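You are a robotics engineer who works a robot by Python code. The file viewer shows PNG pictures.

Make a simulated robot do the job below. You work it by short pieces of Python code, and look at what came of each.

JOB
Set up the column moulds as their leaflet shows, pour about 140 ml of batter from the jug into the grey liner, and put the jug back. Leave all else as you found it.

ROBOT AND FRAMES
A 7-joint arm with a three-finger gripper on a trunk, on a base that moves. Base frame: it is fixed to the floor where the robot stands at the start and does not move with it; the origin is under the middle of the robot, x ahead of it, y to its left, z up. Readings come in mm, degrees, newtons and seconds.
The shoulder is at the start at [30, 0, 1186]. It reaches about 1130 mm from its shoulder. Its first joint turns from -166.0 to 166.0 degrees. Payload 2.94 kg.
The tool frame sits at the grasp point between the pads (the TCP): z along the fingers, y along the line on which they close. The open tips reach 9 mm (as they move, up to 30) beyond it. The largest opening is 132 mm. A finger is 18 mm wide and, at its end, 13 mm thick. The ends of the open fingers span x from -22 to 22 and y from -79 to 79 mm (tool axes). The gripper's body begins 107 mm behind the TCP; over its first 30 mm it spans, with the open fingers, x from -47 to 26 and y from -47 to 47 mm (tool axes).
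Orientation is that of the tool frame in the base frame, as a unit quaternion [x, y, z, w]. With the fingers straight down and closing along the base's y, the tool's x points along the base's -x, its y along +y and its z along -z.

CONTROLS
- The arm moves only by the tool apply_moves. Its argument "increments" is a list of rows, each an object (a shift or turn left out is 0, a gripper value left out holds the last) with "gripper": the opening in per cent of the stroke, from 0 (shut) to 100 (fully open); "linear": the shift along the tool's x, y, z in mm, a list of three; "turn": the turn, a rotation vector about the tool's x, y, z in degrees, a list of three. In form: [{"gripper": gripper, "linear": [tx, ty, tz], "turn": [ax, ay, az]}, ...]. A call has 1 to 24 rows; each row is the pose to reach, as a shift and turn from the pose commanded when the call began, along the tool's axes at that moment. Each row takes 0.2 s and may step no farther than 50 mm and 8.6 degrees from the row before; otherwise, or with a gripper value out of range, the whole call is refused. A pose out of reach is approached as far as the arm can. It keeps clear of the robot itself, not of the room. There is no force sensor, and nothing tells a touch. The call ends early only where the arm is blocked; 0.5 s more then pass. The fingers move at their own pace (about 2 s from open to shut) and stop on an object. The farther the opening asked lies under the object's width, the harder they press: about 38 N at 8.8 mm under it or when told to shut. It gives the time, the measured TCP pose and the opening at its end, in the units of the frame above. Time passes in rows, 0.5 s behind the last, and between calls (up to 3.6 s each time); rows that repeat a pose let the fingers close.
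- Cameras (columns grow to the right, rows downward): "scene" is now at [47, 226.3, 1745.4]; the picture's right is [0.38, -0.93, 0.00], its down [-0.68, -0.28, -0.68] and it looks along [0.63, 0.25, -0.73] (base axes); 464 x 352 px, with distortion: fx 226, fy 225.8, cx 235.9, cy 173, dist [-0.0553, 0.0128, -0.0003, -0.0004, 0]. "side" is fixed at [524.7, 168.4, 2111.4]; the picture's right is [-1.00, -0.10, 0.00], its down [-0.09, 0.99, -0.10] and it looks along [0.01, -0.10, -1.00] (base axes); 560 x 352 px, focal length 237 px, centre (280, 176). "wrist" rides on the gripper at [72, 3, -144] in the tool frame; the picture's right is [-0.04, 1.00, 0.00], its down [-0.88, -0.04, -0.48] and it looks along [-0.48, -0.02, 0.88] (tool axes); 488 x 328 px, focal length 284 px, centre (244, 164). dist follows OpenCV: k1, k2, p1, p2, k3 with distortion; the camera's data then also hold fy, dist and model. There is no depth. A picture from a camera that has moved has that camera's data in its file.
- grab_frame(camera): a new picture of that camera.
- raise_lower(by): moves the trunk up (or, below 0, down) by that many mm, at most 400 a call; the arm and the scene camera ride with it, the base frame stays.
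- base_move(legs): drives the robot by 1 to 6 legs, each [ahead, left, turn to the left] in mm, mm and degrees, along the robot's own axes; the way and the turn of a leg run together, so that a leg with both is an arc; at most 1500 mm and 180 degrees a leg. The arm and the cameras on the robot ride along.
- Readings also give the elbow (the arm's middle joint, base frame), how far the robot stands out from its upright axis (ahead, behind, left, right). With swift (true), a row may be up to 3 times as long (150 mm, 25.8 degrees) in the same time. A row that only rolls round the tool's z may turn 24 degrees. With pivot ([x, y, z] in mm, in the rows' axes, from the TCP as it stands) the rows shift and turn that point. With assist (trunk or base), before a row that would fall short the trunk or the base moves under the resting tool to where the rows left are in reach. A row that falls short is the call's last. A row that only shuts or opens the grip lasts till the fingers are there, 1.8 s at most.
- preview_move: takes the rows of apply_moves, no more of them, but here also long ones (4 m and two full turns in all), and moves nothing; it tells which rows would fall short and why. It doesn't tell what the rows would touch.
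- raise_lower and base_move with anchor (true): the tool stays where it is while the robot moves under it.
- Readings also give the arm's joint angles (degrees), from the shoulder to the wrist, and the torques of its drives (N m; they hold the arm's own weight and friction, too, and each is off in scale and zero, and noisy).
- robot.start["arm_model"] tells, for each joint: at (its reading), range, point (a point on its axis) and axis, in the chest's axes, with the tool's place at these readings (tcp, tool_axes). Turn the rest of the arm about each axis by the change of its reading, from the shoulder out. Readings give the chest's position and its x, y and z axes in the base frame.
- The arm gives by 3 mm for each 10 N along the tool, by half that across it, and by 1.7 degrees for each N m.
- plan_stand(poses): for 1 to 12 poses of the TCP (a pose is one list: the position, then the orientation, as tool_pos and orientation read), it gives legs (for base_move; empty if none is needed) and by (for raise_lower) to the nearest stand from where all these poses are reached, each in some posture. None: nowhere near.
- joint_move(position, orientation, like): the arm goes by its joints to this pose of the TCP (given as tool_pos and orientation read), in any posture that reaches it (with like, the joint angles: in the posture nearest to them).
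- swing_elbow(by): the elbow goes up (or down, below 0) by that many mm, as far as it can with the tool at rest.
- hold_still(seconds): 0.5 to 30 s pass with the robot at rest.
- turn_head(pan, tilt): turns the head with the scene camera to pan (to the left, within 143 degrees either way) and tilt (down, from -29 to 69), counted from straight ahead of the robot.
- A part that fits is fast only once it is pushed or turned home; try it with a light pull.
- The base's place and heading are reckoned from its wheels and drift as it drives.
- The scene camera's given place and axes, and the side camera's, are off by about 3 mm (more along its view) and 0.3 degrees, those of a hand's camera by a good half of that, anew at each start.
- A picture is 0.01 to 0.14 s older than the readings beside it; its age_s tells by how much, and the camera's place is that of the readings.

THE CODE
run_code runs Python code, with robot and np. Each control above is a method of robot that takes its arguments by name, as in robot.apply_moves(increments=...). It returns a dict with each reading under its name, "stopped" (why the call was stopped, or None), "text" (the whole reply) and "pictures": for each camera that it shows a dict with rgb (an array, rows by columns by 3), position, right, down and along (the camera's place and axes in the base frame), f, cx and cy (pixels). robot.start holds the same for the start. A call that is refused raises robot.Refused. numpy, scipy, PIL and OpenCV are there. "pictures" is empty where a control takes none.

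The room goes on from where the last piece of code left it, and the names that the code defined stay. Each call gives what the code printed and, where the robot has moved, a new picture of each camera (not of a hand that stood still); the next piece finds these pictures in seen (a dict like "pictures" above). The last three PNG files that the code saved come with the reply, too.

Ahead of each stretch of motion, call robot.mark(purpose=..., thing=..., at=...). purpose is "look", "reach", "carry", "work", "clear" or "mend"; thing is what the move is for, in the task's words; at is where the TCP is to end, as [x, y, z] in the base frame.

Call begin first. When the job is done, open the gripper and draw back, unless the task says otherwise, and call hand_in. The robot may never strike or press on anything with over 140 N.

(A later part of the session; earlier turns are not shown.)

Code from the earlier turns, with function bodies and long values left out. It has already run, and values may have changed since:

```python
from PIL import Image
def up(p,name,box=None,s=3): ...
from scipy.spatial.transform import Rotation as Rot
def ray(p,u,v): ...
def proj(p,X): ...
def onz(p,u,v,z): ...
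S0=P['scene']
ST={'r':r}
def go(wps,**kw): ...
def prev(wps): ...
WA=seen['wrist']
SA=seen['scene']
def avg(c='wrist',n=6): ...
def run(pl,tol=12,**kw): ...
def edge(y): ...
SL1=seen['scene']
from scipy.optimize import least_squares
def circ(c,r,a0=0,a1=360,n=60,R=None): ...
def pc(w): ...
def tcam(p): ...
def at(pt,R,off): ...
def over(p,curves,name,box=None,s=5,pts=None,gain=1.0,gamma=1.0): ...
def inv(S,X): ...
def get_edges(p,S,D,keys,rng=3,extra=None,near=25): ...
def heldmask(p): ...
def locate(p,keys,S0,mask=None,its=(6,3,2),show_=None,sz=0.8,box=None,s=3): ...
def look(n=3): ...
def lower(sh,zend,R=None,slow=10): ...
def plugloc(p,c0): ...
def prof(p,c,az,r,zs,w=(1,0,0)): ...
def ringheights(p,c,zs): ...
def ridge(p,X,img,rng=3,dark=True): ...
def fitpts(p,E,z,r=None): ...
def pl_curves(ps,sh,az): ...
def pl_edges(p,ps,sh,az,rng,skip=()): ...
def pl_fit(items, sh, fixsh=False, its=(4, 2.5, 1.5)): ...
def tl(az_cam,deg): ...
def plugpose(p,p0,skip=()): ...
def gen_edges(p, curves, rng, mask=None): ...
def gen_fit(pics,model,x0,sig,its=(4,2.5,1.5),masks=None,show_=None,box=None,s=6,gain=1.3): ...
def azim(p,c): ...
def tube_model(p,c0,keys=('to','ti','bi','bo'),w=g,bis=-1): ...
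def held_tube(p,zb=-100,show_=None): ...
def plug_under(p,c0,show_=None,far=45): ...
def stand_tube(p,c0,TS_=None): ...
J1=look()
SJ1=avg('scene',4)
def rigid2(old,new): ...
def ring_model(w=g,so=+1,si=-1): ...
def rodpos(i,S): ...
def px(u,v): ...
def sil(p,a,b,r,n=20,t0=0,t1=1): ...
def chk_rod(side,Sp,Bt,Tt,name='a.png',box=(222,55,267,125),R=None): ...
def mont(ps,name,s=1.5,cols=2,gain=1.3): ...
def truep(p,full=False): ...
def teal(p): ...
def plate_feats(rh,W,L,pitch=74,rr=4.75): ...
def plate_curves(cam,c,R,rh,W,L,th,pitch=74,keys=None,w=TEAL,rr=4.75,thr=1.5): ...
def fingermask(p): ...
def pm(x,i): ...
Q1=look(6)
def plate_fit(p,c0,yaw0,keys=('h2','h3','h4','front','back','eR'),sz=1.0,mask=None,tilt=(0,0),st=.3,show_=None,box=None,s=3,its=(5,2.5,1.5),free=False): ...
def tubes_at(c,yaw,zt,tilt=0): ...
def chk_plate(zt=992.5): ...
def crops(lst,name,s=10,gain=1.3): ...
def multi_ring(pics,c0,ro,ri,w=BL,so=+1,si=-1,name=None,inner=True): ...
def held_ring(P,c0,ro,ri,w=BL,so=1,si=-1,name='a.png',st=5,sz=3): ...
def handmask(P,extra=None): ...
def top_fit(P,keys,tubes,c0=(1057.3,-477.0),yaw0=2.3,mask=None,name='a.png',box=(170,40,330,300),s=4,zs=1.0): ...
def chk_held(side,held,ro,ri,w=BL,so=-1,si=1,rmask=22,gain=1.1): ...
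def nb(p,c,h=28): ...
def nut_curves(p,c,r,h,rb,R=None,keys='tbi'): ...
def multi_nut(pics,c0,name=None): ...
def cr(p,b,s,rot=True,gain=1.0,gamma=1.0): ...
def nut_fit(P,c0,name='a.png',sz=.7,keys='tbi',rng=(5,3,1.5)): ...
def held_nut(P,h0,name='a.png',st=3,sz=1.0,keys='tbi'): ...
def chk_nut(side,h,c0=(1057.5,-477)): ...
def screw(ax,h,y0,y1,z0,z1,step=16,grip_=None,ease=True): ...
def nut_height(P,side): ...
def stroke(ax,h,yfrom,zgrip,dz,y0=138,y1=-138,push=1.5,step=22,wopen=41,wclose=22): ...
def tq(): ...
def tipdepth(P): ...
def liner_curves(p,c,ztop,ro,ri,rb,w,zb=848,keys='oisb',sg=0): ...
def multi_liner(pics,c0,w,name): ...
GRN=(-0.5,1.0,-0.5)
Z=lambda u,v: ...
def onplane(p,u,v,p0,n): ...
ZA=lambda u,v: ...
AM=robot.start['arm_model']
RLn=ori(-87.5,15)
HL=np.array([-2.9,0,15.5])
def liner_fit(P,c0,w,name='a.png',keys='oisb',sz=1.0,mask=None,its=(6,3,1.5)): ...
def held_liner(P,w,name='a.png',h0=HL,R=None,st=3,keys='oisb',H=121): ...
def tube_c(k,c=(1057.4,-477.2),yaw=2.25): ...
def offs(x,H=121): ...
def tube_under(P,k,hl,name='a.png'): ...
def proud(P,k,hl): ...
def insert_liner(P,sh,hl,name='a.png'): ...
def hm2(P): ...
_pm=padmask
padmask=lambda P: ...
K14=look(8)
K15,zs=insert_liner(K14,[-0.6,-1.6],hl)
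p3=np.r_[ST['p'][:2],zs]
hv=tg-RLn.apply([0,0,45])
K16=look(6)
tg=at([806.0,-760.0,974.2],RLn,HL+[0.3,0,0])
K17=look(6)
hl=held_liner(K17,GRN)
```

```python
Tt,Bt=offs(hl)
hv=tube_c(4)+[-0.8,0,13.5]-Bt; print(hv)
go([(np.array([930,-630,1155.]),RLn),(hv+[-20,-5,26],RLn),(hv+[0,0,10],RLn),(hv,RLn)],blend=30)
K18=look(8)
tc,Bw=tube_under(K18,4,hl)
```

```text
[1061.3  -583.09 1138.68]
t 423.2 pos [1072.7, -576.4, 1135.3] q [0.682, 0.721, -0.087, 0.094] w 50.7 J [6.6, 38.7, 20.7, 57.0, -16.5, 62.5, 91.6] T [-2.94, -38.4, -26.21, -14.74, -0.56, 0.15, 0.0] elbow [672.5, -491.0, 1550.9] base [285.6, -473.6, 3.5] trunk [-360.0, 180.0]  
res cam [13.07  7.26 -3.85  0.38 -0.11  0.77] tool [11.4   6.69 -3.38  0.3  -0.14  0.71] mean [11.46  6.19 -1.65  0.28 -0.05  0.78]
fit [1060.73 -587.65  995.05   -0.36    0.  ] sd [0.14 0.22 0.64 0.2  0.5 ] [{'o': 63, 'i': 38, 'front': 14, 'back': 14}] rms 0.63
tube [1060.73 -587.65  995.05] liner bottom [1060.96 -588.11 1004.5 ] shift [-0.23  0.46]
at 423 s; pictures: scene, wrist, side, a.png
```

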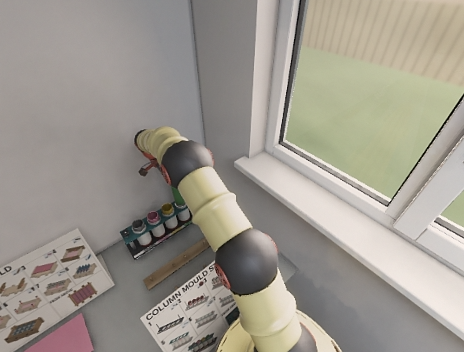

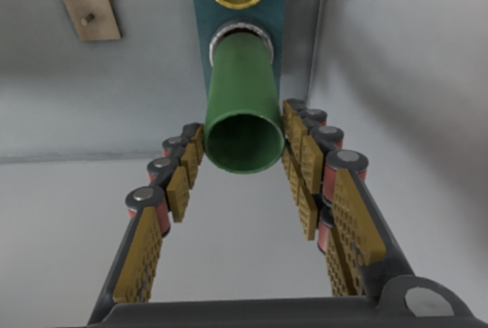

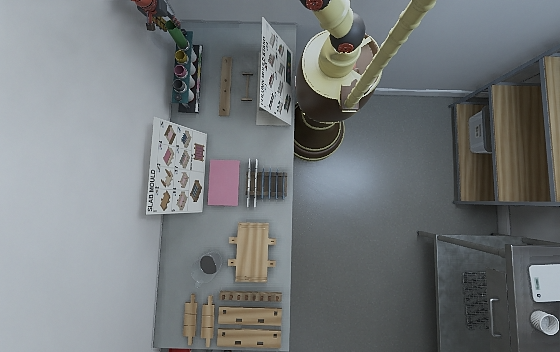

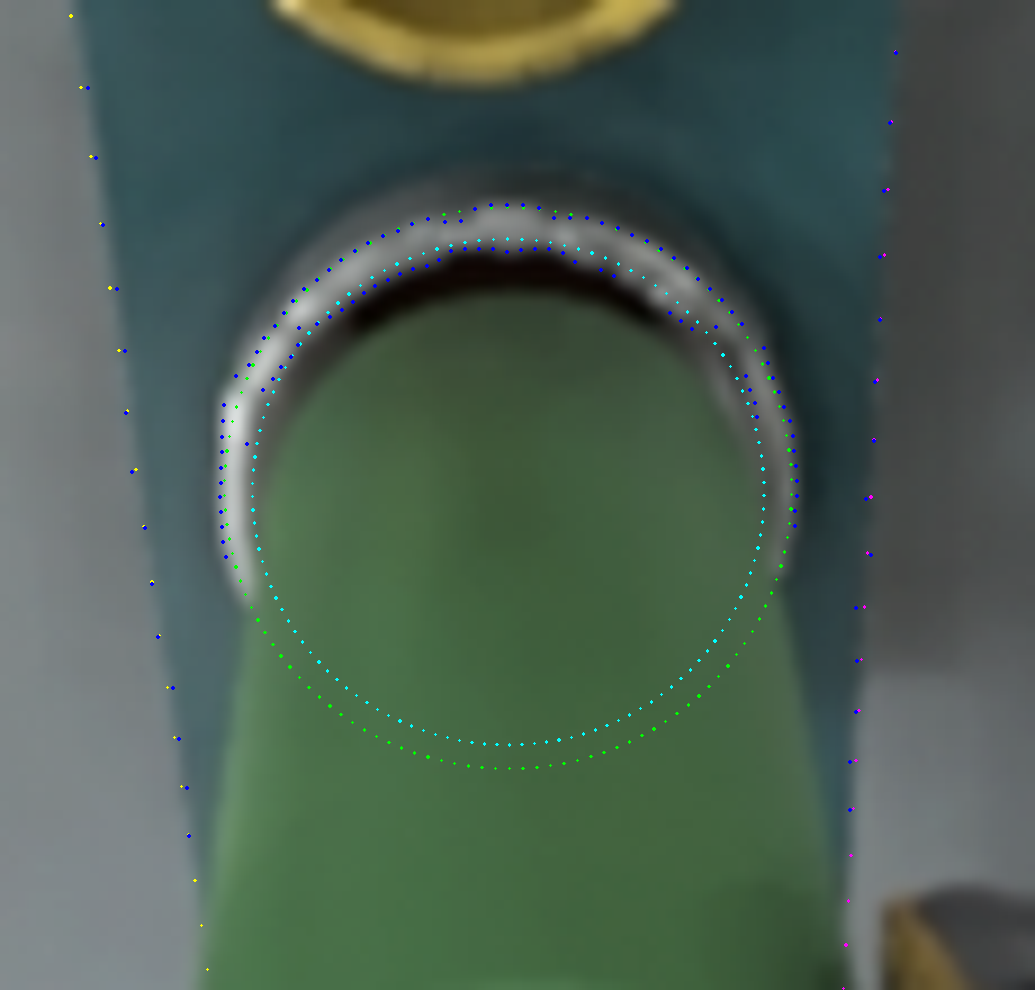

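```python
K18['res'][2]=-2.6
K19,zs=insert_liner(K18,[-0.1,0.4],hl)
padmask=_pm
up(J1,'b.png',s=2)
SD=avg('side',8); up(SD,'c.png',(150,200,300,352),6)
print(J1['position'],J1.get('tp'),J1.get('res'),SJ1['position'],SL1['position'])
```

```text
t 425.5 pos [1069.4, -576.4, 1101.6] q [0.682, 0.72, -0.087, 0.095] w 50.7 J [6.5, 39.7, 22.4, 57.7, -17.1, 59.1, 92.8] T [-3.29, -37.97, -26.75, -14.43, -0.59, 0.38, 0.0] elbow [677.0, -491.6, 1537.6] base [285.6, -473.6, 3.5] trunk [-360.0, 180.0]  
dz 1.520032601001367
t 427.3 pos [1071.3, -575.9, 1026.0] q [0.682, 0.719, -0.088, 0.095] w 50.7 J [6.5, 44.4, 24.6, 56.4, -18.4, 53.9, 95.0] T [-3.7, -34.81, -22.77, -11.18, -0.04, 0.28, 0.02] elbow [698.0, -490.2, 1497.0] base [285.6, -473.6, 3.5] trunk [-360.0, 180.0]  
res cam [10.72  6.9   0.13  0.12 -0.18  0.61] tool [10.6   6.99  0.22  0.12 -0.17  0.55] mean [11.73  6.17 -1.87  0.28 -0.03  0.74]
liner top true z 1012.2142734894703 over tube 21.214273489470315 in hand [  0.34  -5.35 -13.74]
[ 800.88  518.99 1284.  ] [ 872.13  520.47 1140.  ] [ 3.45  2.88 -0.19  0.18 -0.06  0.46] [ 270.3  427.8 1862.7] [ 274.9  332.8 1863.5]
at 427 s; pictures: scene, wrist, side, a.png, b.png, c.png
```

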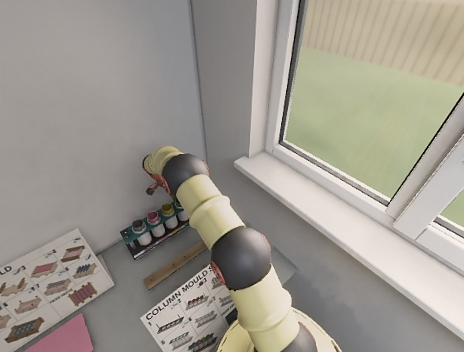

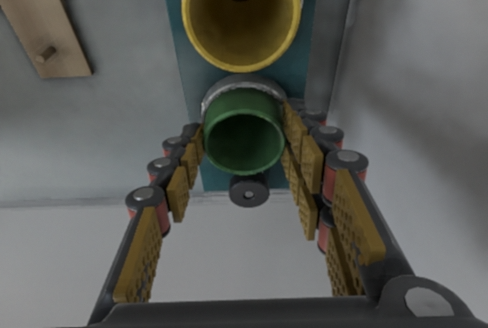

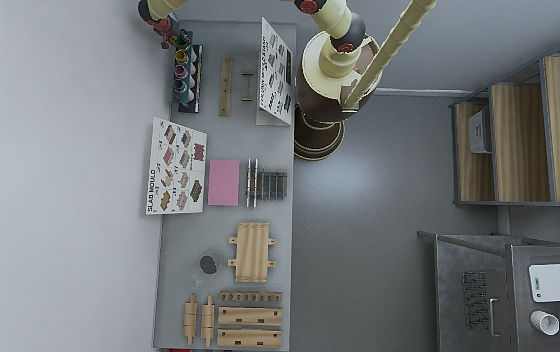

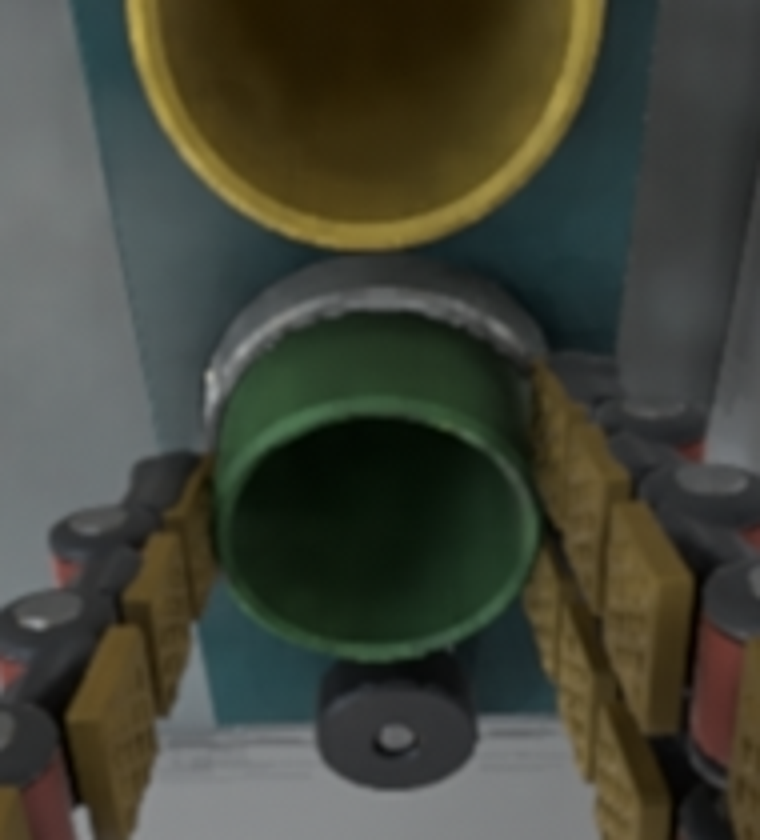

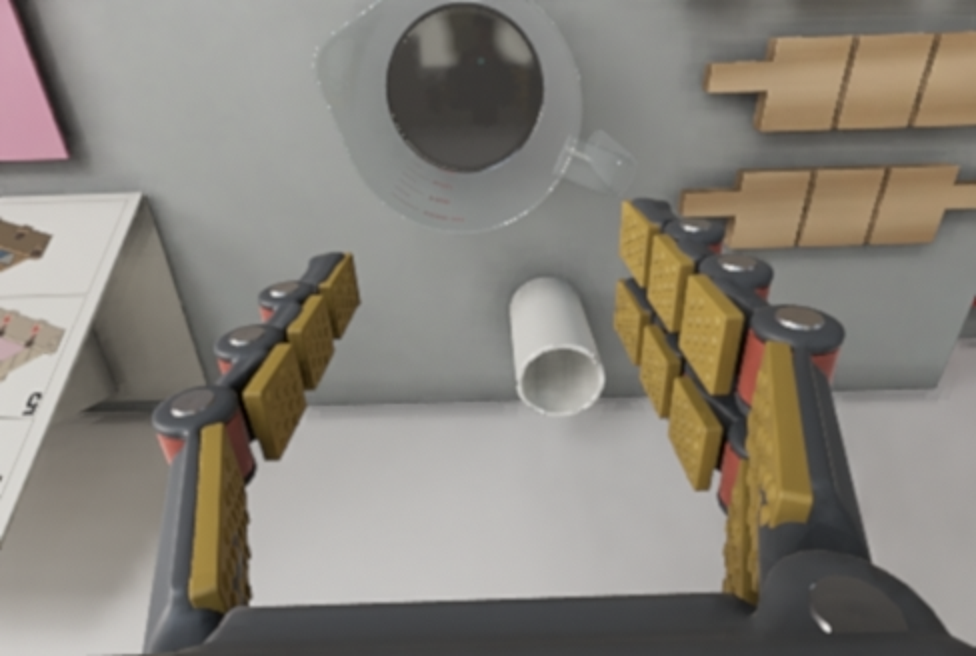

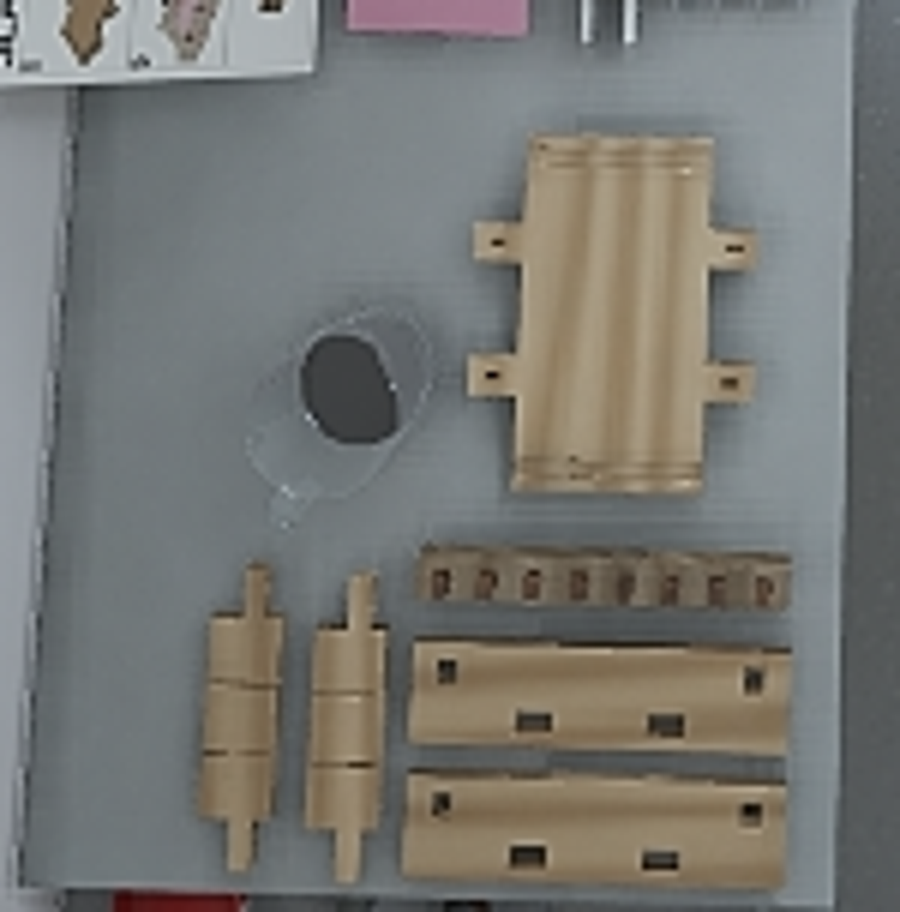

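```python
JC=np.array([[830,510,930.]])
vis=[]
for k,v in list(globals().items()):
    if isinstance(v,dict) and 'rgb' in v and 'position' in v and len(k)>1:
        d=JC[0]-np.array(v['position']); 
        if d@np.array(v['along'])<=0: continue
        uv=proj(v,JC)[0]; h,w=v['rgb'].shape[:2]
        if -40<uv[0]<w+40 and -40<uv[1]<h+40 and np.linalg.norm(d)<1400: vis.append(k); print(k,np.round(uv),round(np.linalg.norm(d)),np.round(v['position']))
```

```text
S1 [ 19. 274.] 1202 [  36.  140. 1753.]
SD [210. 264.] 1267 [ 525.  168. 2111.]
S0 [242. 162.] 1166 [  47.  226. 1745.]
WA [411. 186.] 744 [ 303.  151. 1313.]
SA [ 19. 275.] 1204 [  35.  137. 1753.]
SDA [210. 264.] 1267 [ 525.  168. 2111.]
SDC [210. 264.] 1267 [ 525.  168. 2111.]
SC [ 18. 276.] 1205 [  38.  129. 1754.]
SL1 [115. 291.] 1100 [ 275.  333. 1864.]
J1 [235.  39.] 355 [ 801.  519. 1284.]
SJ1 [135. 277.] 1091 [ 270.  428. 1863.]
SAo [ 13. 275.] 1219 [  20.  119. 1753.]
at 427 s; pictures: none, as the robot has not moved
```

```python
def enh(p,b,s,lo=None,hi=None):
    a=p['rgb'][b[1]:b[3],b[0]:b[2]].astype(float); l,h=np.percentile(a,[2,99.5]); l=lo if lo is not None else l; h=hi or h
    a=np.clip((a-l)/(h-l),0,1)*255; im=Image.fromarray(a.astype(np.uint8)); return im.resize((im.width*s,im.height*s),Image.BICUBIC)
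enh(J1,(145,0,335,130),6,100,190).save('a.png')
def tile(ims,name,c=3):
    W=max(i.width for i in ims); H=max(i.height for i in ims); M=Image.new('RGB',(W*c,H*((len(ims)+c-1)//c)))
    for k,i in enumerate(ims): M.paste(i,((k%c)*W,(k//c)*H))
    M.save(name)
tile([enh(S0,(212,130,272,190),8),enh(SL1,(83,258,143,318),8),enh(SJ1,(103,245,163,305),8),enh(SA,(0,242,60,302),8),enh(SD,(180,238,240,298),8),enh(WA,(380,140,440,200),8)],'b.png')
up(SJ1,'c.png',s=2)
```

```text
at 427 s; pictures: a.png, b.png, c.png
```

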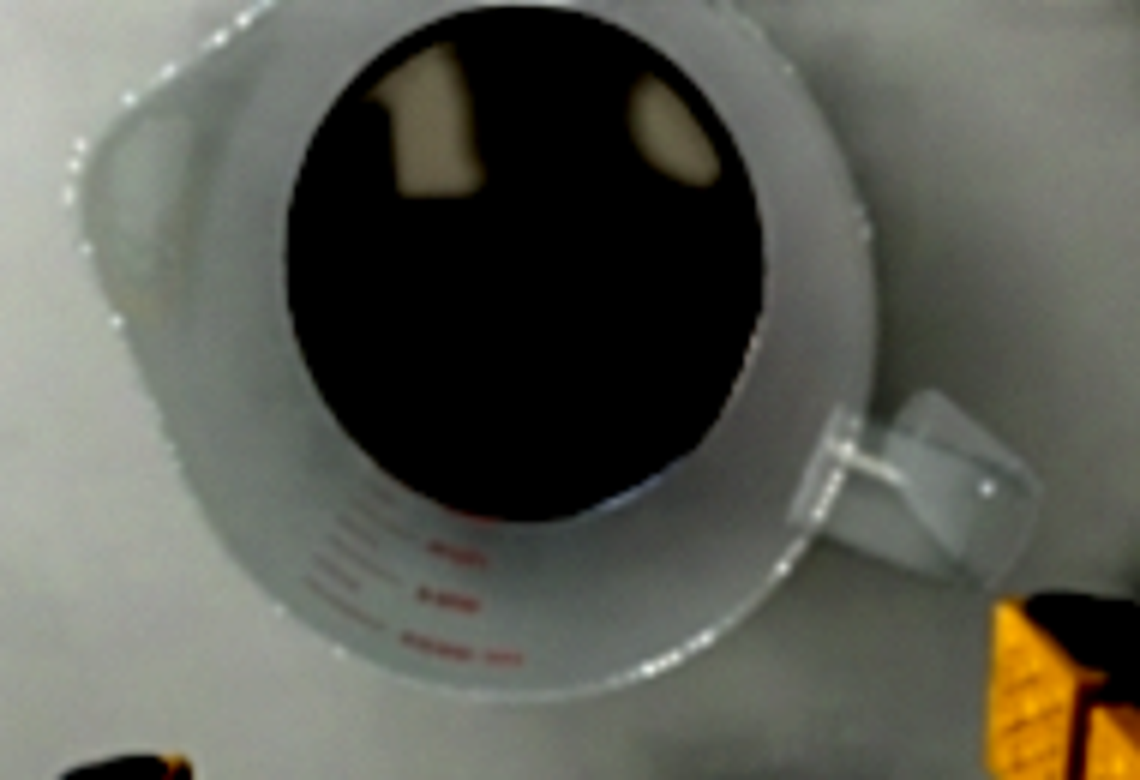

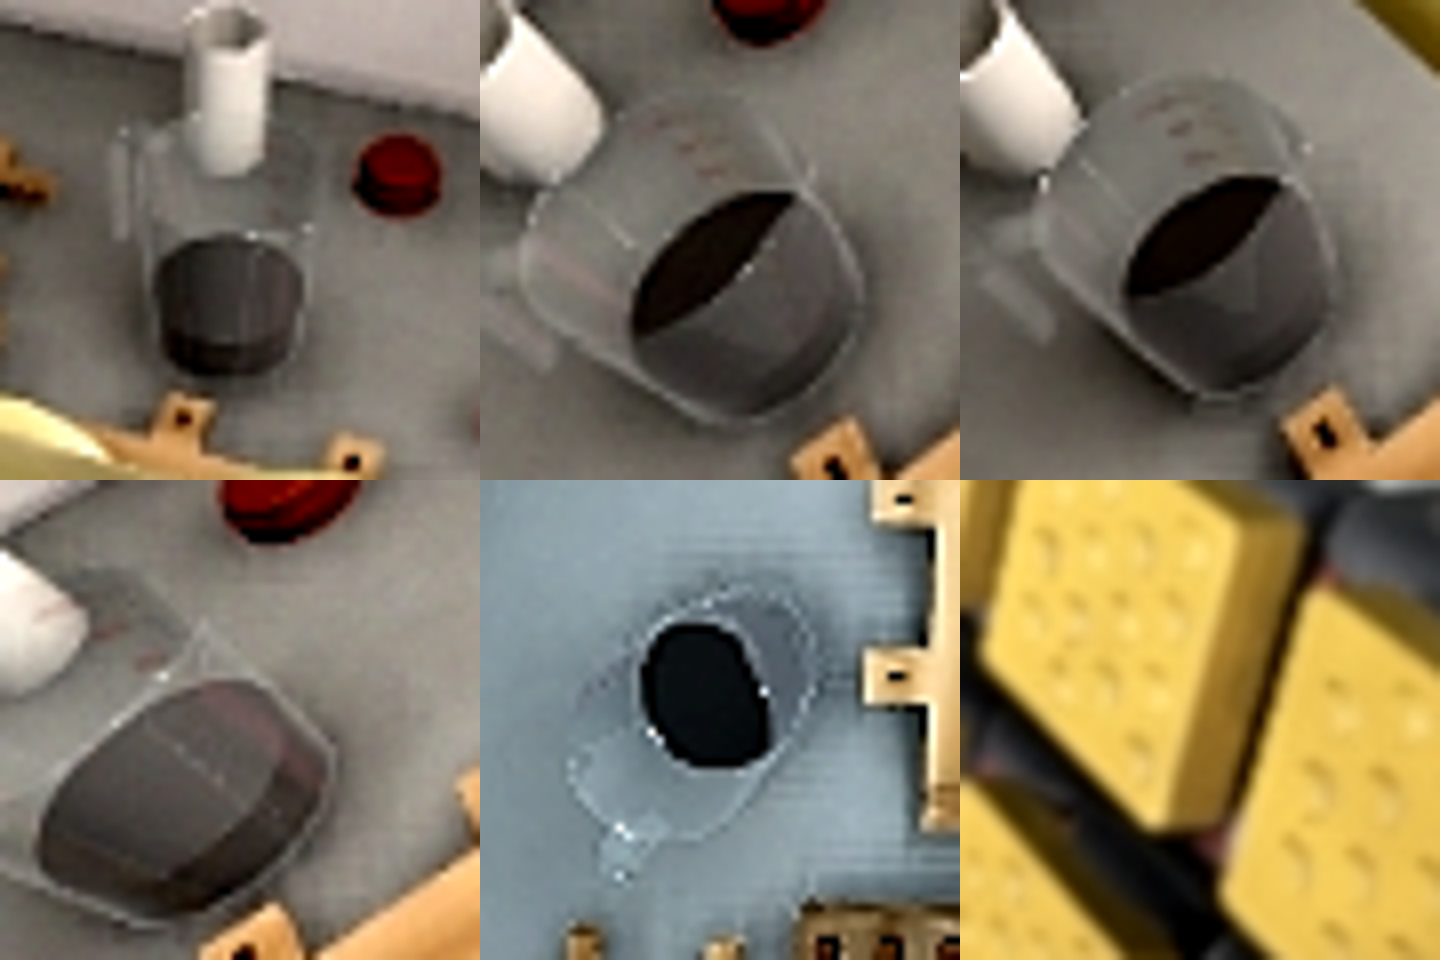

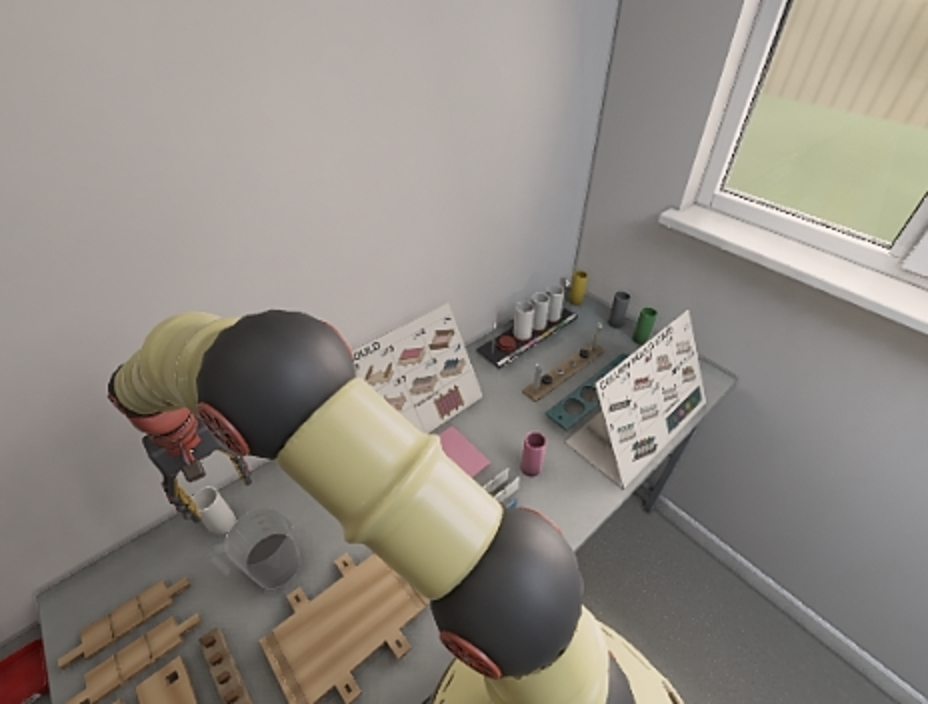

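```python
J1t=truep(J1,True)
ZJ=lambda u,v:(145+u/6,v/6); ZS1=lambda u,v:(103+(u-960)/8,245+v/8); ZL=lambda u,v:(83+(u-480)/8,258+v/8); Z0=lambda u,v:(212+u/8,130+v/8); ZD=lambda u,v:(180+(u-480)/8,238+(v-480)/8)
obs={'rim':[(J1t,[ZJ(*q) for q in ((877,300),(865,220),(790,70),(720,0),(500,700),(650,672),(705,638),(785,565),(340,650),(275,605))]),
 (SJ1,[ZS1(*q) for q in ((1035,228),(1195,75),(1128,297),(1210,252),(1045,182),(1120,92),(1165,283))]),
 (SL1,[ZL(*q) for q in ((522,255),(690,92),(635,335),(700,310),(748,268),(560,310),(532,205))])],
 'liq':[(J1t,[ZJ(*q) for q in ((285,270),(765,270),(520,5),(525,522),(350,440),(700,440),(350,92),(700,90))]),
 (SJ1,[ZS1(*q) for q in ((1127,288),(1170,213),(1240,176),(1200,190),(1142,248))]),
 (SL1,[ZL(*q) for q in ((632,320),(680,232),(760,192),(720,205),(650,270))])],
 'bot':[(SJ1,[ZS1(*q) for q in ((1220,400),(1335,285),(1290,370),(1320,330))]),(SL1,[ZL(*q) for q in ((750,425),(862,300),(820,390),(850,345))])]}
def dist(p,uv,X):
    U=proj(p,X); return [np.min(np.linalg.norm(U-q,axis=1)) for q in uv]
def f(x):
    C={'rim':circ([x[0],x[1],x[2]],x[3],n=1500),'liq':circ([x[0],x[1],x[4]],x[5],n=1500),'bot':circ([x[0],x[1],849],x[6],n=1500)}; o=[]
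    for k in obs:
        for p,uv in obs[k]: o+=dist(p,np.array(uv),C[k])
    return np.array(o)
s=least_squares(f,[830,512,1000,60,900,52,48],diff_step=1e-4,loss='soft_l1'); print(s.x,np.round(s.fun,1)); JX=s.x
cur=[circ([*JX[:2],JX[2]],JX[3]),circ([*JX[:2],JX[4]],JX[5]),circ([*JX[:2],849],JX[6])]
over(J1t,cur,'a.png',(145,0,335,130),6,gain=1.3); over(SJ1,cur,'b.png',(103,245,163,305),12,gain=1.4)
for q in ((72,190),(85,245),(80,148),(115,320),(175,460),(128,97),(245,18),(848,408),(808,525),(1040,488),(990,585),(930,390),(895,425)): 
    P_=onz(J1t,*ZJ(*q),JX[2]); d=P_[:2]-JX[:2]; print(q,np.round(P_,1),round(np.linalg.norm(d),1),round(np.degrees(np.arctan2(d[1],d[0])),1))
```

```text
[846.41 509.75 990.4   59.31 888.7   51.36  52.06] [0.3 0.2 0.2 0.2 0.2 0.2 0.9 1.  0.1 0.4 1.5 1.  0.2 2.2 0.8 0.2 1.  3.6 2.3 2.1 1.  0.1 2.4 2.7 1.  0.5 0.1 0.4 1.2 0.7 0.3 0.5 0.7 0.3 0.6 0.4 0.
 2.9 0.  2.2 1.3 1.2 1.3 1.6 0.1 1.  3.  2.2 1.2 0.6]
(72, 190) [824.5 440.9 990.4] 72.3 -107.7
(85, 245) [832.4 442.  990.4] 69.2 -101.7
(80, 148) [818.5 442.8 990.4] 72.5 -112.6
(115, 320) [843.5 445.6 990.4] 64.2 -92.6
(175, 460) [865.3 453.3 990.4] 59.5 -71.5
(128, 97) [811.3 451.  990.4] 68.5 -120.8
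(245, 18) [800.3 469.5 990.4] 61.2 -138.9
(848, 408) [853.8 565.5 990.4] 56.3 82.4
(808, 525) [873.2 560.6 990.4] 57.5 62.2
(1040, 488) [865.9 599.4 990.4] 91.8 77.7
(990, 585) [882.7 593.2 990.4] 91.0 66.5
(930, 390) [850.6 578.8 990.4] 69.2 86.5
(895, 425) [856.3 573.6 990.4] 64.7 81.2
at 427 s; pictures: a.png, b.png
```

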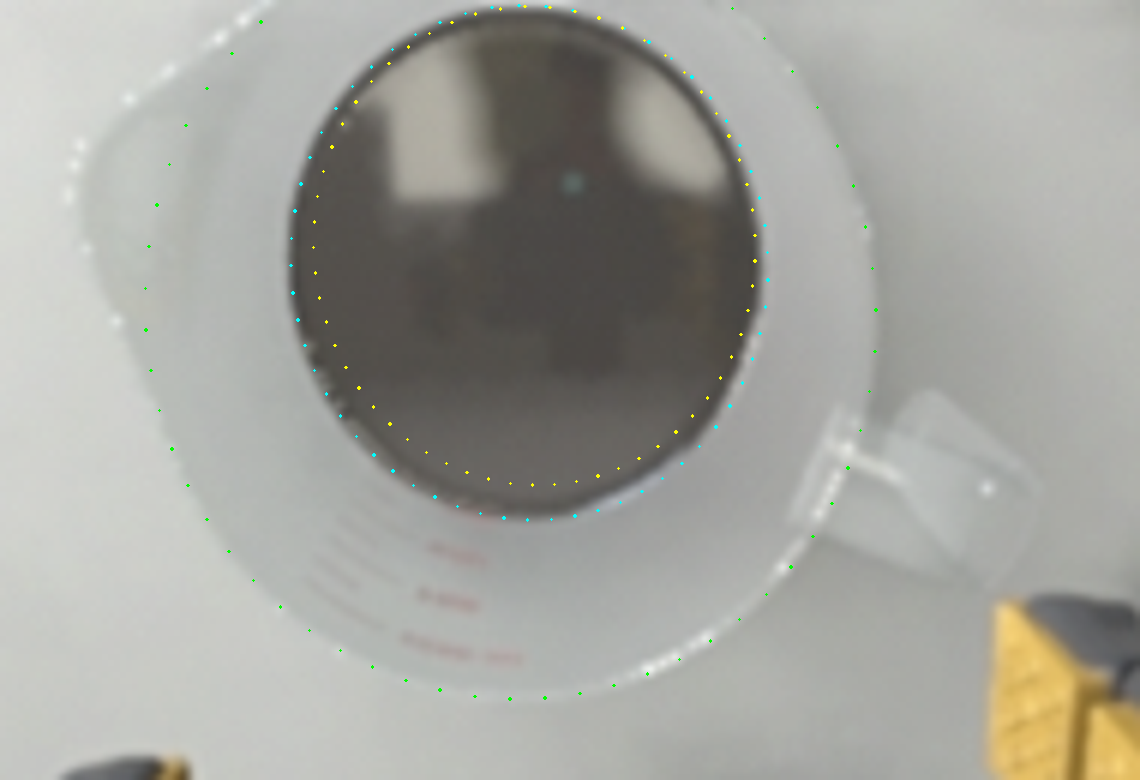

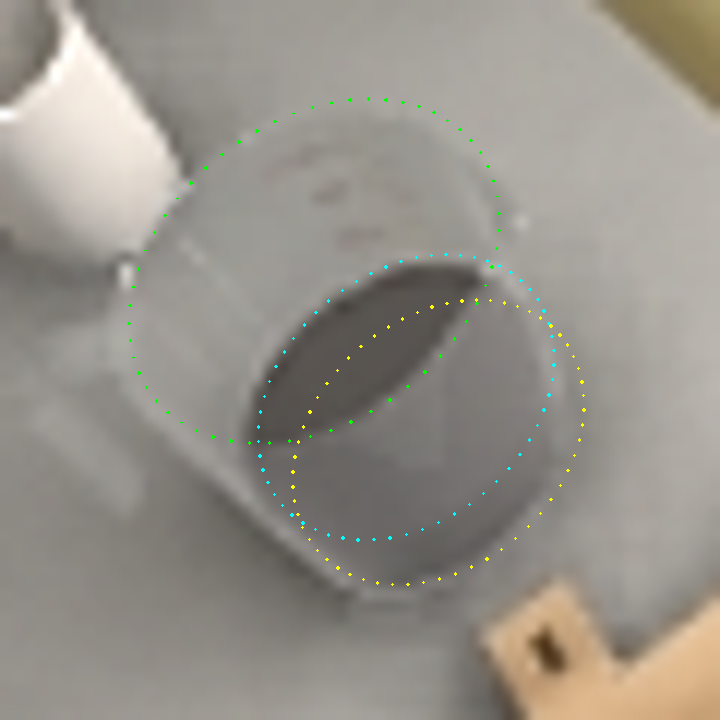

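```python
AP=np.array(AM['point']); AA=np.array(AM['axis']); AA/=np.linalg.norm(AA,axis=1)[:,None]; Q0=np.array(AM['at']); RG=np.array(AM['range'])
TA=np.array(AM['tool_axes']).T; TC0=np.array(AM['tcp'])
def rod_(a,t):
    K=np.array([[0,-a[2],a[1]],[a[2],0,-a[0]],[-a[1],a[0],0]]); return np.eye(3)+np.sin(t)*K+(1-np.cos(t))*K@K
def fk(q,ch):
    R=ch[1].copy(); t=ch[0].copy(); pts=[]; axs=[]
    for i in range(7):
        pts.append(R@AP[i]+t); axs.append(R@AA[i]); Ri=rod_(AA[i],np.radians(q[i]-Q0[i])); t=t+R@(AP[i]-Ri@AP[i]); R=R@Ri
    return R@TC0+t,R@TA,np.array(pts),np.array(axs)
def chest(r): return np.array(r['chest position'],float),np.array(r['chest axes']).T
r=ST['r']; p_,R_,pts,_=fk(r['joint angles'],chest(r)); print(p_,r['tool_pos'],np.degrees((Rot.from_matrix(R_)*Rot.from_quat(r['orientation']).inv()).as_rotvec()),pts,r['elbow'],r['chest position'])
def chest_at(y,dz=0,x=None,hd=3.5):
    x=edge(y)-212 if x is None else x; R=Rot.from_euler('z',hd,degrees=True).as_matrix(); return np.array([x,y,1295.9+dz])+R@[11,-2.3,0],R
def ik(p,R,ch,q0,w=None,it=60):
    q=np.array(q0,float); Rm=R.as_matrix()
    for _ in range(it):
        pp,RR_,pts,ax=fk(q,ch); e=np.r_[p-pp,200*Rot.from_matrix(Rm@RR_.T).as_rotvec()]
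        if np.linalg.norm(e)<0.05: break
        J=np.vstack([np.cross(ax,pp-pts).T,200*ax.T]); W=np.ones(7) if w is None else np.array(w,float)
        Jw=J*W; dq=W*(Jw.T@np.linalg.solve(Jw@Jw.T+4*np.eye(6),e)); m=np.abs(dq).max(); q+=np.degrees(dq*min(1,0.3/m))
    return q,np.linalg.norm(e)
print(edge(0)-212,edge(-473)-212)
# finger outline at wide openings, from the single finger's near edge (tool x=+9)
def onx(p,u,v,x):
    d=ray(p,u,v); d=d[1] if isinstance(d,tuple) else d; o=np.array(p['position']); return o+d*((x-o[0])/d[0])
up(WA,'a.png',(0,90,244,328),4); up(Q1,'b.png',(0,90,244,328),4)
```

```text
[1069.69 -579.46 1028.99] [1071.3, -575.9, 1026.0] [ 0.18 -0.16  0.16] [[ 323.72 -476.23 1117.63]
 [ 324.47 -476.85 1295.63]
 [ 481.45 -484.72 1454.7 ]
 [ 705.1  -495.24 1495.  ]
 [ 836.51 -501.3  1451.76]
 [1064.33 -511.5  1288.09]
 [1065.7  -529.27 1220.39]] [698.0, -490.2, 1497.0] [296.5, -474.3, 1294.7]
257.1706159824721 289.8312345207056
at 427 s; pictures: a.png, b.png
```

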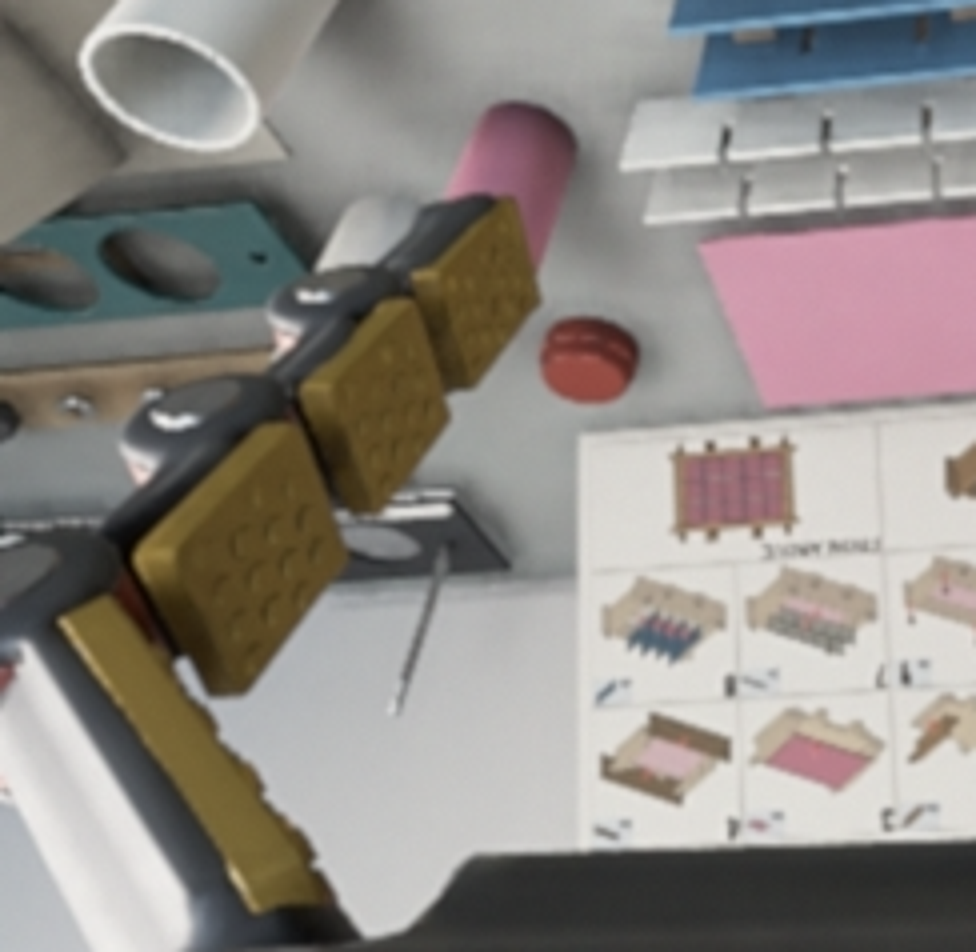

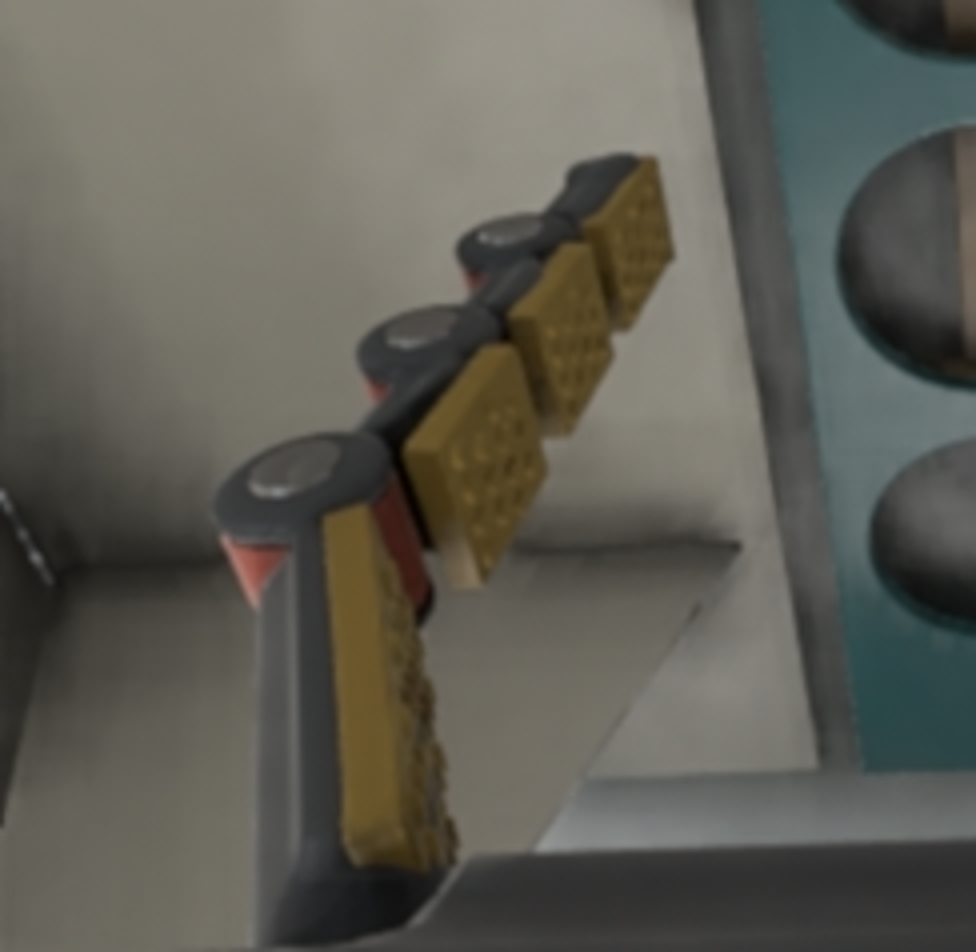

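```python
Zq=lambda u,v:(u/4,90+v/4)
for P,pp,nm in ((WA,[(515,198),(437,275),(410,300),(330,390),(298,425),(165,555),(113,597),(277,880)],'132'),(Q1,[(655,158),(603,225),(585,245),(533,315),(510,345),(435,445),(370,505),(400,825)],'98')):
    Q=tcam(P); print(nm,[tuple(np.round(onx(Q,*Zq(*q),8.5)[1:],0)) for q in pp])
def side_R(az,pitch):
    # fingers point along azimuth az, pitch degrees below level, camera on top
    z=np.array([np.cos(np.radians(pitch)),0,-np.sin(np.radians(pitch))]); x=np.array([np.sin(np.radians(pitch)),0,np.cos(np.radians(pitch))])
    return Rot.from_euler('z',az,degrees=True)*Rot.from_matrix(np.stack([x,np.cross(z,x),z],1))
def pour_pose(lip,phi,theta,Rg,spout0,lip_t):
    # Rg: tool orientation at the grasp (jug upright, spout azimuth spout0); lip_t: the lip in tool axes
    a=np.array([-np.sin(np.radians(phi)),np.cos(np.radians(phi)),0])
    R=Rot.from_rotvec(np.radians(theta)*a)*Rot.from_euler('z',phi-spout0,degrees=True)*Rg
    return np.array(lip,float)-R.apply(lip_t),R
def sols(p,R,ch):
    out=[]
    for j5,j6,j7 in ((0,40,-120),(-90,60,-60),(90,-60,120),(90,60,60),(-90,-60,-120),(0,-40,-160),(0,-40,160),(150,40,20),(-150,40,-20)):
        az=np.degrees(np.arctan2(*(p-R.apply([0,0,268])-ch[0])[[1,0]]))
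        q,e=ik(p,R,ch,[3.5-az,35,35,70,j5,j6,j7],w=[1,1,.3,1,1,1,1]); q[4:]=(q[4:]+180)%360-180
        if e<1 and not any(np.abs(q[4:]-o[4:]).max()<25 for o in out): out.append(q)
    return out
def margin(q): return np.min(np.minimum(q-RG[:,0],RG[:,1]-q))
Rg=side_R(-4,20); pg=np.array([846,510,928.]); lip_t=Rg.inv().apply([72.5*np.cos(np.radians(-109)),72.5*np.sin(np.radians(-109)),63])
for by in (-470,-300,-150,0,150,300):
    ch=chest_at(by); print('base y',by)
    for nm,(p,R) in (('grasp',(pg,Rg)),('up45',pour_pose([1040,-340,1130],-45,0,Rg,-109,lip_t)),('pour45',pour_pose([1053,-352,1032],-45,66,Rg,-109,lip_t)),('pour65',pour_pose([1056,-350,1040],-65,66,Rg,-109,lip_t))):
        print('  ',nm,[(np.round(q).astype(int).tolist(),round(margin(q))) for q in sols(p,R,ch)])
```

```text
132 [(np.float64(-66.0), np.float64(7.0)), (np.float64(-67.0), np.float64(-17.0)), (np.float64(-68.0), np.float64(-24.0)), (np.float64(-68.0), np.float64(-44.0)), (np.float64(-68.0), np.float64(-50.0)), (np.float64(-69.0), np.float64(-69.0)), (np.float64(-70.0), np.float64(-74.0)), (np.float64(-42.0), np.float64(-100.0))]
98 [(np.float64(-49.0), np.float64(20.0)), (np.float64(-50.0), np.float64(-4.0)), (np.float64(-51.0), np.float64(-10.0)), (np.float64(-51.0), np.float64(-29.0)), (np.float64(-51.0), np.float64(-36.0)), (np.float64(-52.0), np.float64(-54.0)), (np.float64(-54.0), np.float64(-63.0)), (np.float64(-37.0), np.float64(-96.0))]
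base y -470
   grasp []
   up45 [([7, 7, 89, 46, 98, 58, 41], 6), ([7, 32, 38, 88, -73, -61, -158], 14)]
   pour45 [([10, 44, 46, 68, 105, 89, 84], 26), ([10, 46, 41, 72, -75, -89, -98], 26)]
   pour65 [([4, 33, 59, 69, 130, 82, 77], 33), ([4, 42, 42, 82, -49, -85, -107], 30)]
base y -300
   grasp []
   up45 [([24, 23, 64, 59, 86, 68, 37], 31), ([24, 35, 37, 80, -91, -68, -151], 21)]
   pour45 [([26, 50, 42, 60, 91, 95, 91], 20), ([26, 52, 37, 64, -89, -95, -90], 20)]
   pour65 [([21, 40, 50, 69, 113, 86, 82], 29), ([21, 44, 41, 76, -67, -87, -100], 28)]
base y -150
   grasp [([-64, 70, 35, 29, -88, 63, -50], 27), ([-64, 70, 34, 31, 92, -63, 131], 29)]
   up45 [([36, 36, 52, 51, 75, 76, 42], 39), ([36, 43, 36, 65, -104, -75, -142], 30)]
   pour45 [([37, 59, 39, 42, 83, 102, 102], 13), ([37, 60, 73, -12, -93, -103, -58], -14)]
   pour65 [([34, 48, 44, 59, 101, 89, 91], 26), ([34, 50, 39, 63, -79, -89, -90], 26)]
base y 0
   grasp [([-57, 53, 40, 62, -105, 61, -25], 54), ([-57, 55, 36, 65, 75, -62, 155], 17)]
   up45 [([45, 53, 44, 28, 67, 87, 53], 26), ([45, 56, 34, 39, -113, -86, -130], 29)]
   pour45 [([45, 88, 27, -3, 86, 111, 130], -5), ([45, 89, 27, -3, -94, -111, -50], -5)]
   pour65 [([44, 60, 39, 37, 93, 93, 106], 22), ([44, 62, 33, 43, -87, -93, -76], 22)]
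base y 150
   grasp [([-48, 45, 44, 82, -122, 65, -9], 42), ([-47, 48, 38, 86, 58, -65, 173], -1)]
   up45 []
   pour45 []
   pour65 []
base y 300
   grasp [([-32, 39, 51, 92, -140, 71, 1], 24), ([-32, 45, 40, 100, 39, -73, -177], -5)]
   up45 []
   pour45 []
   pour65 []
at 427 s; pictures: none, as the robot has not moved
```

```python
SK=25; Rg=side_R(-19+SK,20); pg=np.array([846,510,921.]); lip_t=Rg.inv().apply([72.5*np.cos(np.radians(-109)),72.5*np.sin(np.radians(-109)),70])
chJ=chest_at(640,x=edge(640)-250); print(chJ[0])
q=np.array([25,35,45,90,145,65,5.])
for nm,p in (('grasp',pg),('pre',pg-Rg.apply([0,0,110])),('hi',pg-Rg.apply([0,0,110])+[0,0,200]),('lift',pg+[0,0,240])):
    q,e=ik(p,Rg,chJ,q,w=[1,1,.3,1,1,1,1]); print(nm,np.round(q),round(e,2),round(margin(q)),np.round(fk(q,chJ)[2][[3,5]]).tolist())
qlift=q.copy()
chP=chest_at(-230)
for phi in (-45,-55,-65):
  q=qlift.copy()
  for nm,(p,R) in (('up',pour_pose([1030,-320,1190],phi,0,Rg,-109,lip_t)),('mid',pour_pose([1050,-345,1070],phi,45,Rg,-109,lip_t)),('pour',pour_pose([1055,-352,1035],phi,62,Rg,-109,lip_t)),('end',pour_pose([1055,-352,1035],phi,72,Rg,-109,lip_t))):
    q,e=ik(p,R,chP,q,w=[1,1,.3,1,1,1,1]); print(phi,nm,np.round(p),np.round(q),round(e,2),round(margin(q)),np.round(fk(q,chP)[2][[3,5]]).tolist())
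```

```text
[ 186.1   638.38 1295.9 ]
grasp [ 25.  43.  46.  93. 152.  71.  -1.] 0.0 12 [[563.0, 495.0, 1426.0], [596.0, 484.0, 1013.0]]
pre [ 34.  36.  47. 108. 145.  79.  -7.] 0.0 19 [[523.0, 453.0, 1464.0], [493.0, 473.0, 1050.0]]
hi [ 34.   2.  45. 122. 140.  60.   8.] 0.0 24 [[383.0, 535.0, 1645.0], [493.0, 473.0, 1250.0]]
lift [ 25.   7.  44. 108. 147.  52.  11.] 0.0 17 [[427.0, 549.0, 1626.0], [596.0, 484.0, 1253.0]]
-45 up [ 979. -269. 1120.] [29. 33. 41. 67. 73. 78. 40.] 0.04 37 [[627.0, -382.0, 1506.0], [893.0, -505.0, 1212.0]]
-45 mid [ 979. -274. 1072.] [30. 54. 40. 51. 81. 99. 75.] 0.0 16 [[671.0, -413.0, 1373.0], [916.0, -534.0, 1061.0]]
-45 pour [ 987. -284. 1066.] [ 30.  60.  39.  46.  87. 105.  90.] 0.0 10 [[676.0, -418.0, 1330.0], [918.0, -538.0, 1015.0]]
-45 end [ 992. -289. 1082.] [ 30.  61.  39.  46.  91. 108.  99.] 0.02 7 [[677.0, -417.0, 1328.0], [916.0, -535.0, 1009.0]]
-55 up [ 988. -261. 1120.] [27. 29. 42. 75. 83. 70. 37.] 0.0 45 [[616.0, -370.0, 1527.0], [863.0, -479.0, 1212.0]]
-55 mid [ 992. -262. 1072.] [29. 50. 41. 60. 89. 93. 70.] 0.0 22 [[667.0, -405.0, 1398.0], [886.0, -508.0, 1061.0]]
-55 pour [1000. -273. 1066.] [ 29.  56.  40.  55.  95. 100.  84.] 0.0 15 [[675.0, -410.0, 1356.0], [888.0, -512.0, 1015.0]]
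-55 end [1004. -279. 1082.] [ 29.  56.  40.  55.  99. 103.  93.] 0.01 12 [[676.0, -409.0, 1353.0], [886.0, -508.0, 1009.0]]
-65 up [ 999. -254. 1120.] [26. 26. 42. 81. 95. 64. 33.] 0.0 51 [[608.0, -355.0, 1545.0], [838.0, -447.0, 1212.0]]
-65 mid [1007. -254. 1072.] [27. 46. 42. 67. 99. 88. 65.] 0.0 27 [[665.0, -392.0, 1418.0], [860.0, -477.0, 1061.0]]
-65 pour [1014. -265. 1066.] [ 28.  53.  41.  62. 104.  95.  78.] 0.0 20 [[675.0, -398.0, 1376.0], [863.0, -480.0, 1015.0]]
-65 end [1017. -271. 1082.] [ 27.  53.  41.  62. 108.  99.  86.] 0.01 16 [[677.0, -396.0, 1372.0], [861.0, -477.0, 1009.0]]
at 427 s; pictures: none, as the robot has not moved
```

```python
BJ=(edge(660)-232,660); chJ=chest_at(660,x=BJ[0])
qg,e=ik(pg,Rg,chJ,[25,43,46,93,152,71,-1],w=[1,1,.3,1,1,1,1]); print(qg)
ph=pg-Rg.apply([0,0,100])+[0,0,205]
qh,e=ik(ph,Rg,chJ,[34,2,45,122,140,60,8],w=[1,1,.3,1,1,1,1]); print(qh)
ch=chest(ST['r']); p3=np.r_[ST['p'][:2],zs]
qs,e=ik(np.array(ST['r']['tool_pos'])+[-25,5,60],Rot.from_quat(ST['r']['orientation']),ch,ST['r']['joint angles'],w=[1,1,.3,1,1,1,1]); print(qs)
def jpath(qs,qh,n=12,ex=None):
    out=[]
    for t in np.linspace(0,1,n+1):
        tt=np.full(7,t) if ex is None else t**np.array(ex); q=qs+(qh-qs)*tt; p,R,pts,_=fk(q,ch); out.append((q,p,Rot.from_matrix(R),pts))
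    return out
for q,p,R,pts in jpath(qs,qh):
    print(np.round(q),'tcp',np.round(p),'z',np.round(R.apply([0,0,1]),2),'cam',np.round(p+R.apply([100,0,-144])),'wr',np.round(pts[5]))
```

```text
[ 28.9   42.42  46.    93.47 149.02  71.5   -1.26]
[ 37.35   1.3   44.84 121.12 136.27  60.35   9.13]
[  5.82  37.05  24.71  62.04 -18.22  55.81  95.24]
[  6.  37.  25.  62. -18.  56.  95.] tcp [1046. -571. 1086.] z [ 0.02 -0.26 -0.97] cam [1039. -437. 1199.] wr [1042. -502. 1345.]
[ 8. 34. 26. 67. -5. 56. 88.] tcp [ 997. -552. 1067.] z [-0.07 -0.07 -1.  ] cam [1006. -442. 1204.] wr [1016. -533. 1334.]
[11. 31. 28. 72.  8. 57. 81.] tcp [ 955. -527. 1059.] z [-0.12  0.13 -0.98] cam [ 978. -446. 1213.] wr [ 987. -561. 1323.]
[14. 28. 30. 77. 20. 57. 74.] tcp [ 924. -501. 1061.] z [-0.12  0.32 -0.94] cam [ 954. -453. 1227.] wr [ 955. -587. 1313.]
[16. 25. 31. 82. 33. 57. 67.] tcp [ 903. -478. 1070.] z [-0.07  0.49 -0.87] cam [ 933. -463. 1242.] wr [ 920. -609. 1303.]
[19. 22. 33. 87. 46. 58. 59.] tcp [ 891. -461. 1085.] z [ 0.03  0.63 -0.78] cam [ 915. -476. 1258.] wr [ 884. -628. 1294.]
[22. 19. 35. 92. 59. 58. 52.] tcp [ 888. -452. 1103.] z [ 0.16  0.71 -0.68] cam [ 898. -494. 1273.] wr [ 845. -644. 1285.]
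[24. 16. 36. 97. 72. 58. 45.] tcp [ 890. -455. 1121.] z [ 0.32  0.75 -0.58] cam [ 881. -515. 1285.] wr [ 805. -655. 1277.]
[ 27.  13.  38. 101.  85.  59.  38.] tcp [ 894. -470. 1137.] z [ 0.49  0.72 -0.5 ] cam [ 861. -540. 1295.] wr [ 764. -663. 1270.]
[ 29.  10.  40. 106.  98.  59.  31.] tcp [ 895. -498. 1150.] z [ 0.65  0.63 -0.42] cam [ 838. -566. 1301.] wr [ 722. -668. 1263.]
[ 32.   7.  41. 111. 111.  60.  23.] tcp [ 890. -535. 1158.] z [ 0.78  0.5  -0.37] cam [ 812. -592. 1304.] wr [ 680. -668. 1258.]
[ 35.   4.  43. 116. 123.  60.  16.] tcp [ 875. -580. 1160.] z [ 0.88  0.31 -0.35] cam [ 782. -617. 1303.] wr [ 638. -665. 1253.]
[ 37.   1.  45. 121. 136.  60.   9.] tcp [ 846. -630. 1156.] z [ 0.93  0.1  -0.35] cam [ 747. -641. 1300.] wr [ 597. -657. 1249.]
at 427 s; pictures: none, as the robot has not moved
```

```python
robot.mark(purpose='clear',thing='green liner',at=[float(v) for v in p3+[0,0,35]])
run([(p3,RLn,pc(66))]*2+[(p3+[0,0,6],RLn,pc(66)),(p3+[0,1,22],RLn,pc(66)),(p3+[-4,2,42],RLn,pc(66))])
K20=look(6); up(K20,'a.png',(150,0,340,220),4)
STAND_R=np.array([1057.4,-477.2])+np.array([10.2,6.3]); print('stand centre in readings',STAND_R)
res=K20['res']; ST['p']=ST['p']+res[:3]; ST['R']=Rot.from_rotvec(np.radians(res[3:]))*ST['R']
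path=jpath(qs,qh)[:10]
wps=[(p+[0,0,8*np.sin(np.pi*min(i/6,1))],R,pc(66) if i<4 else 100) for i,(q,p,R,pts) in enumerate(path)][1:]
r=prev(wps)
if 'every row' in r['text']:
    robot.mark(purpose='reach',thing='jug',at=[846.,510.,921.])
    go(wps,blend=15,w=8.3); print(ST['r']['stands out'],path[-1][0])
```

```text
t 428.8 pos [1067.4, -574.8, 1068.7] q [0.681, 0.721, -0.089, 0.095] w 65.6 J [6.4, 41.0, 23.8, 58.0, -17.8, 56.5, 94.1] T [-3.24, -38.56, -26.29, -14.31, -0.38, 0.22, 0.05] elbow [684.7, -488.6, 1521.6] base [285.6, -473.6, 3.5] trunk [-360.0, 180.0]  
res cam [11.25  6.69 -2.56  0.11 -0.11  0.65] tool [10.7   6.09 -2.58  0.05 -0.06  0.78] mean [11.59  5.98 -1.79  0.24 -0.02  0.71]
stand centre in readings [1067.6 -470.9]
every row is in reach
t 432.6 pos [894.4, -499.2, 1151.1] q [0.793, 0.287, 0.488, -0.226] w 131.9 J [29.9, 3.8, 50.2, 99.1, 95.1, 59.3, 34.6] T [-4.05, -23.04, -20.06, -9.8, 1.07, 1.99, -0.09] elbow [516.9, -570.3, 1616.0] base [285.6, -473.6, 3.5] trunk [-360.0, 180.0]  
[666.0, 270.0, 270.0, 290.0] [ 29.47  10.23  39.81 106.35  97.65  59.21  30.66]
at 433 s; pictures: scene, wrist, side, a.png
```

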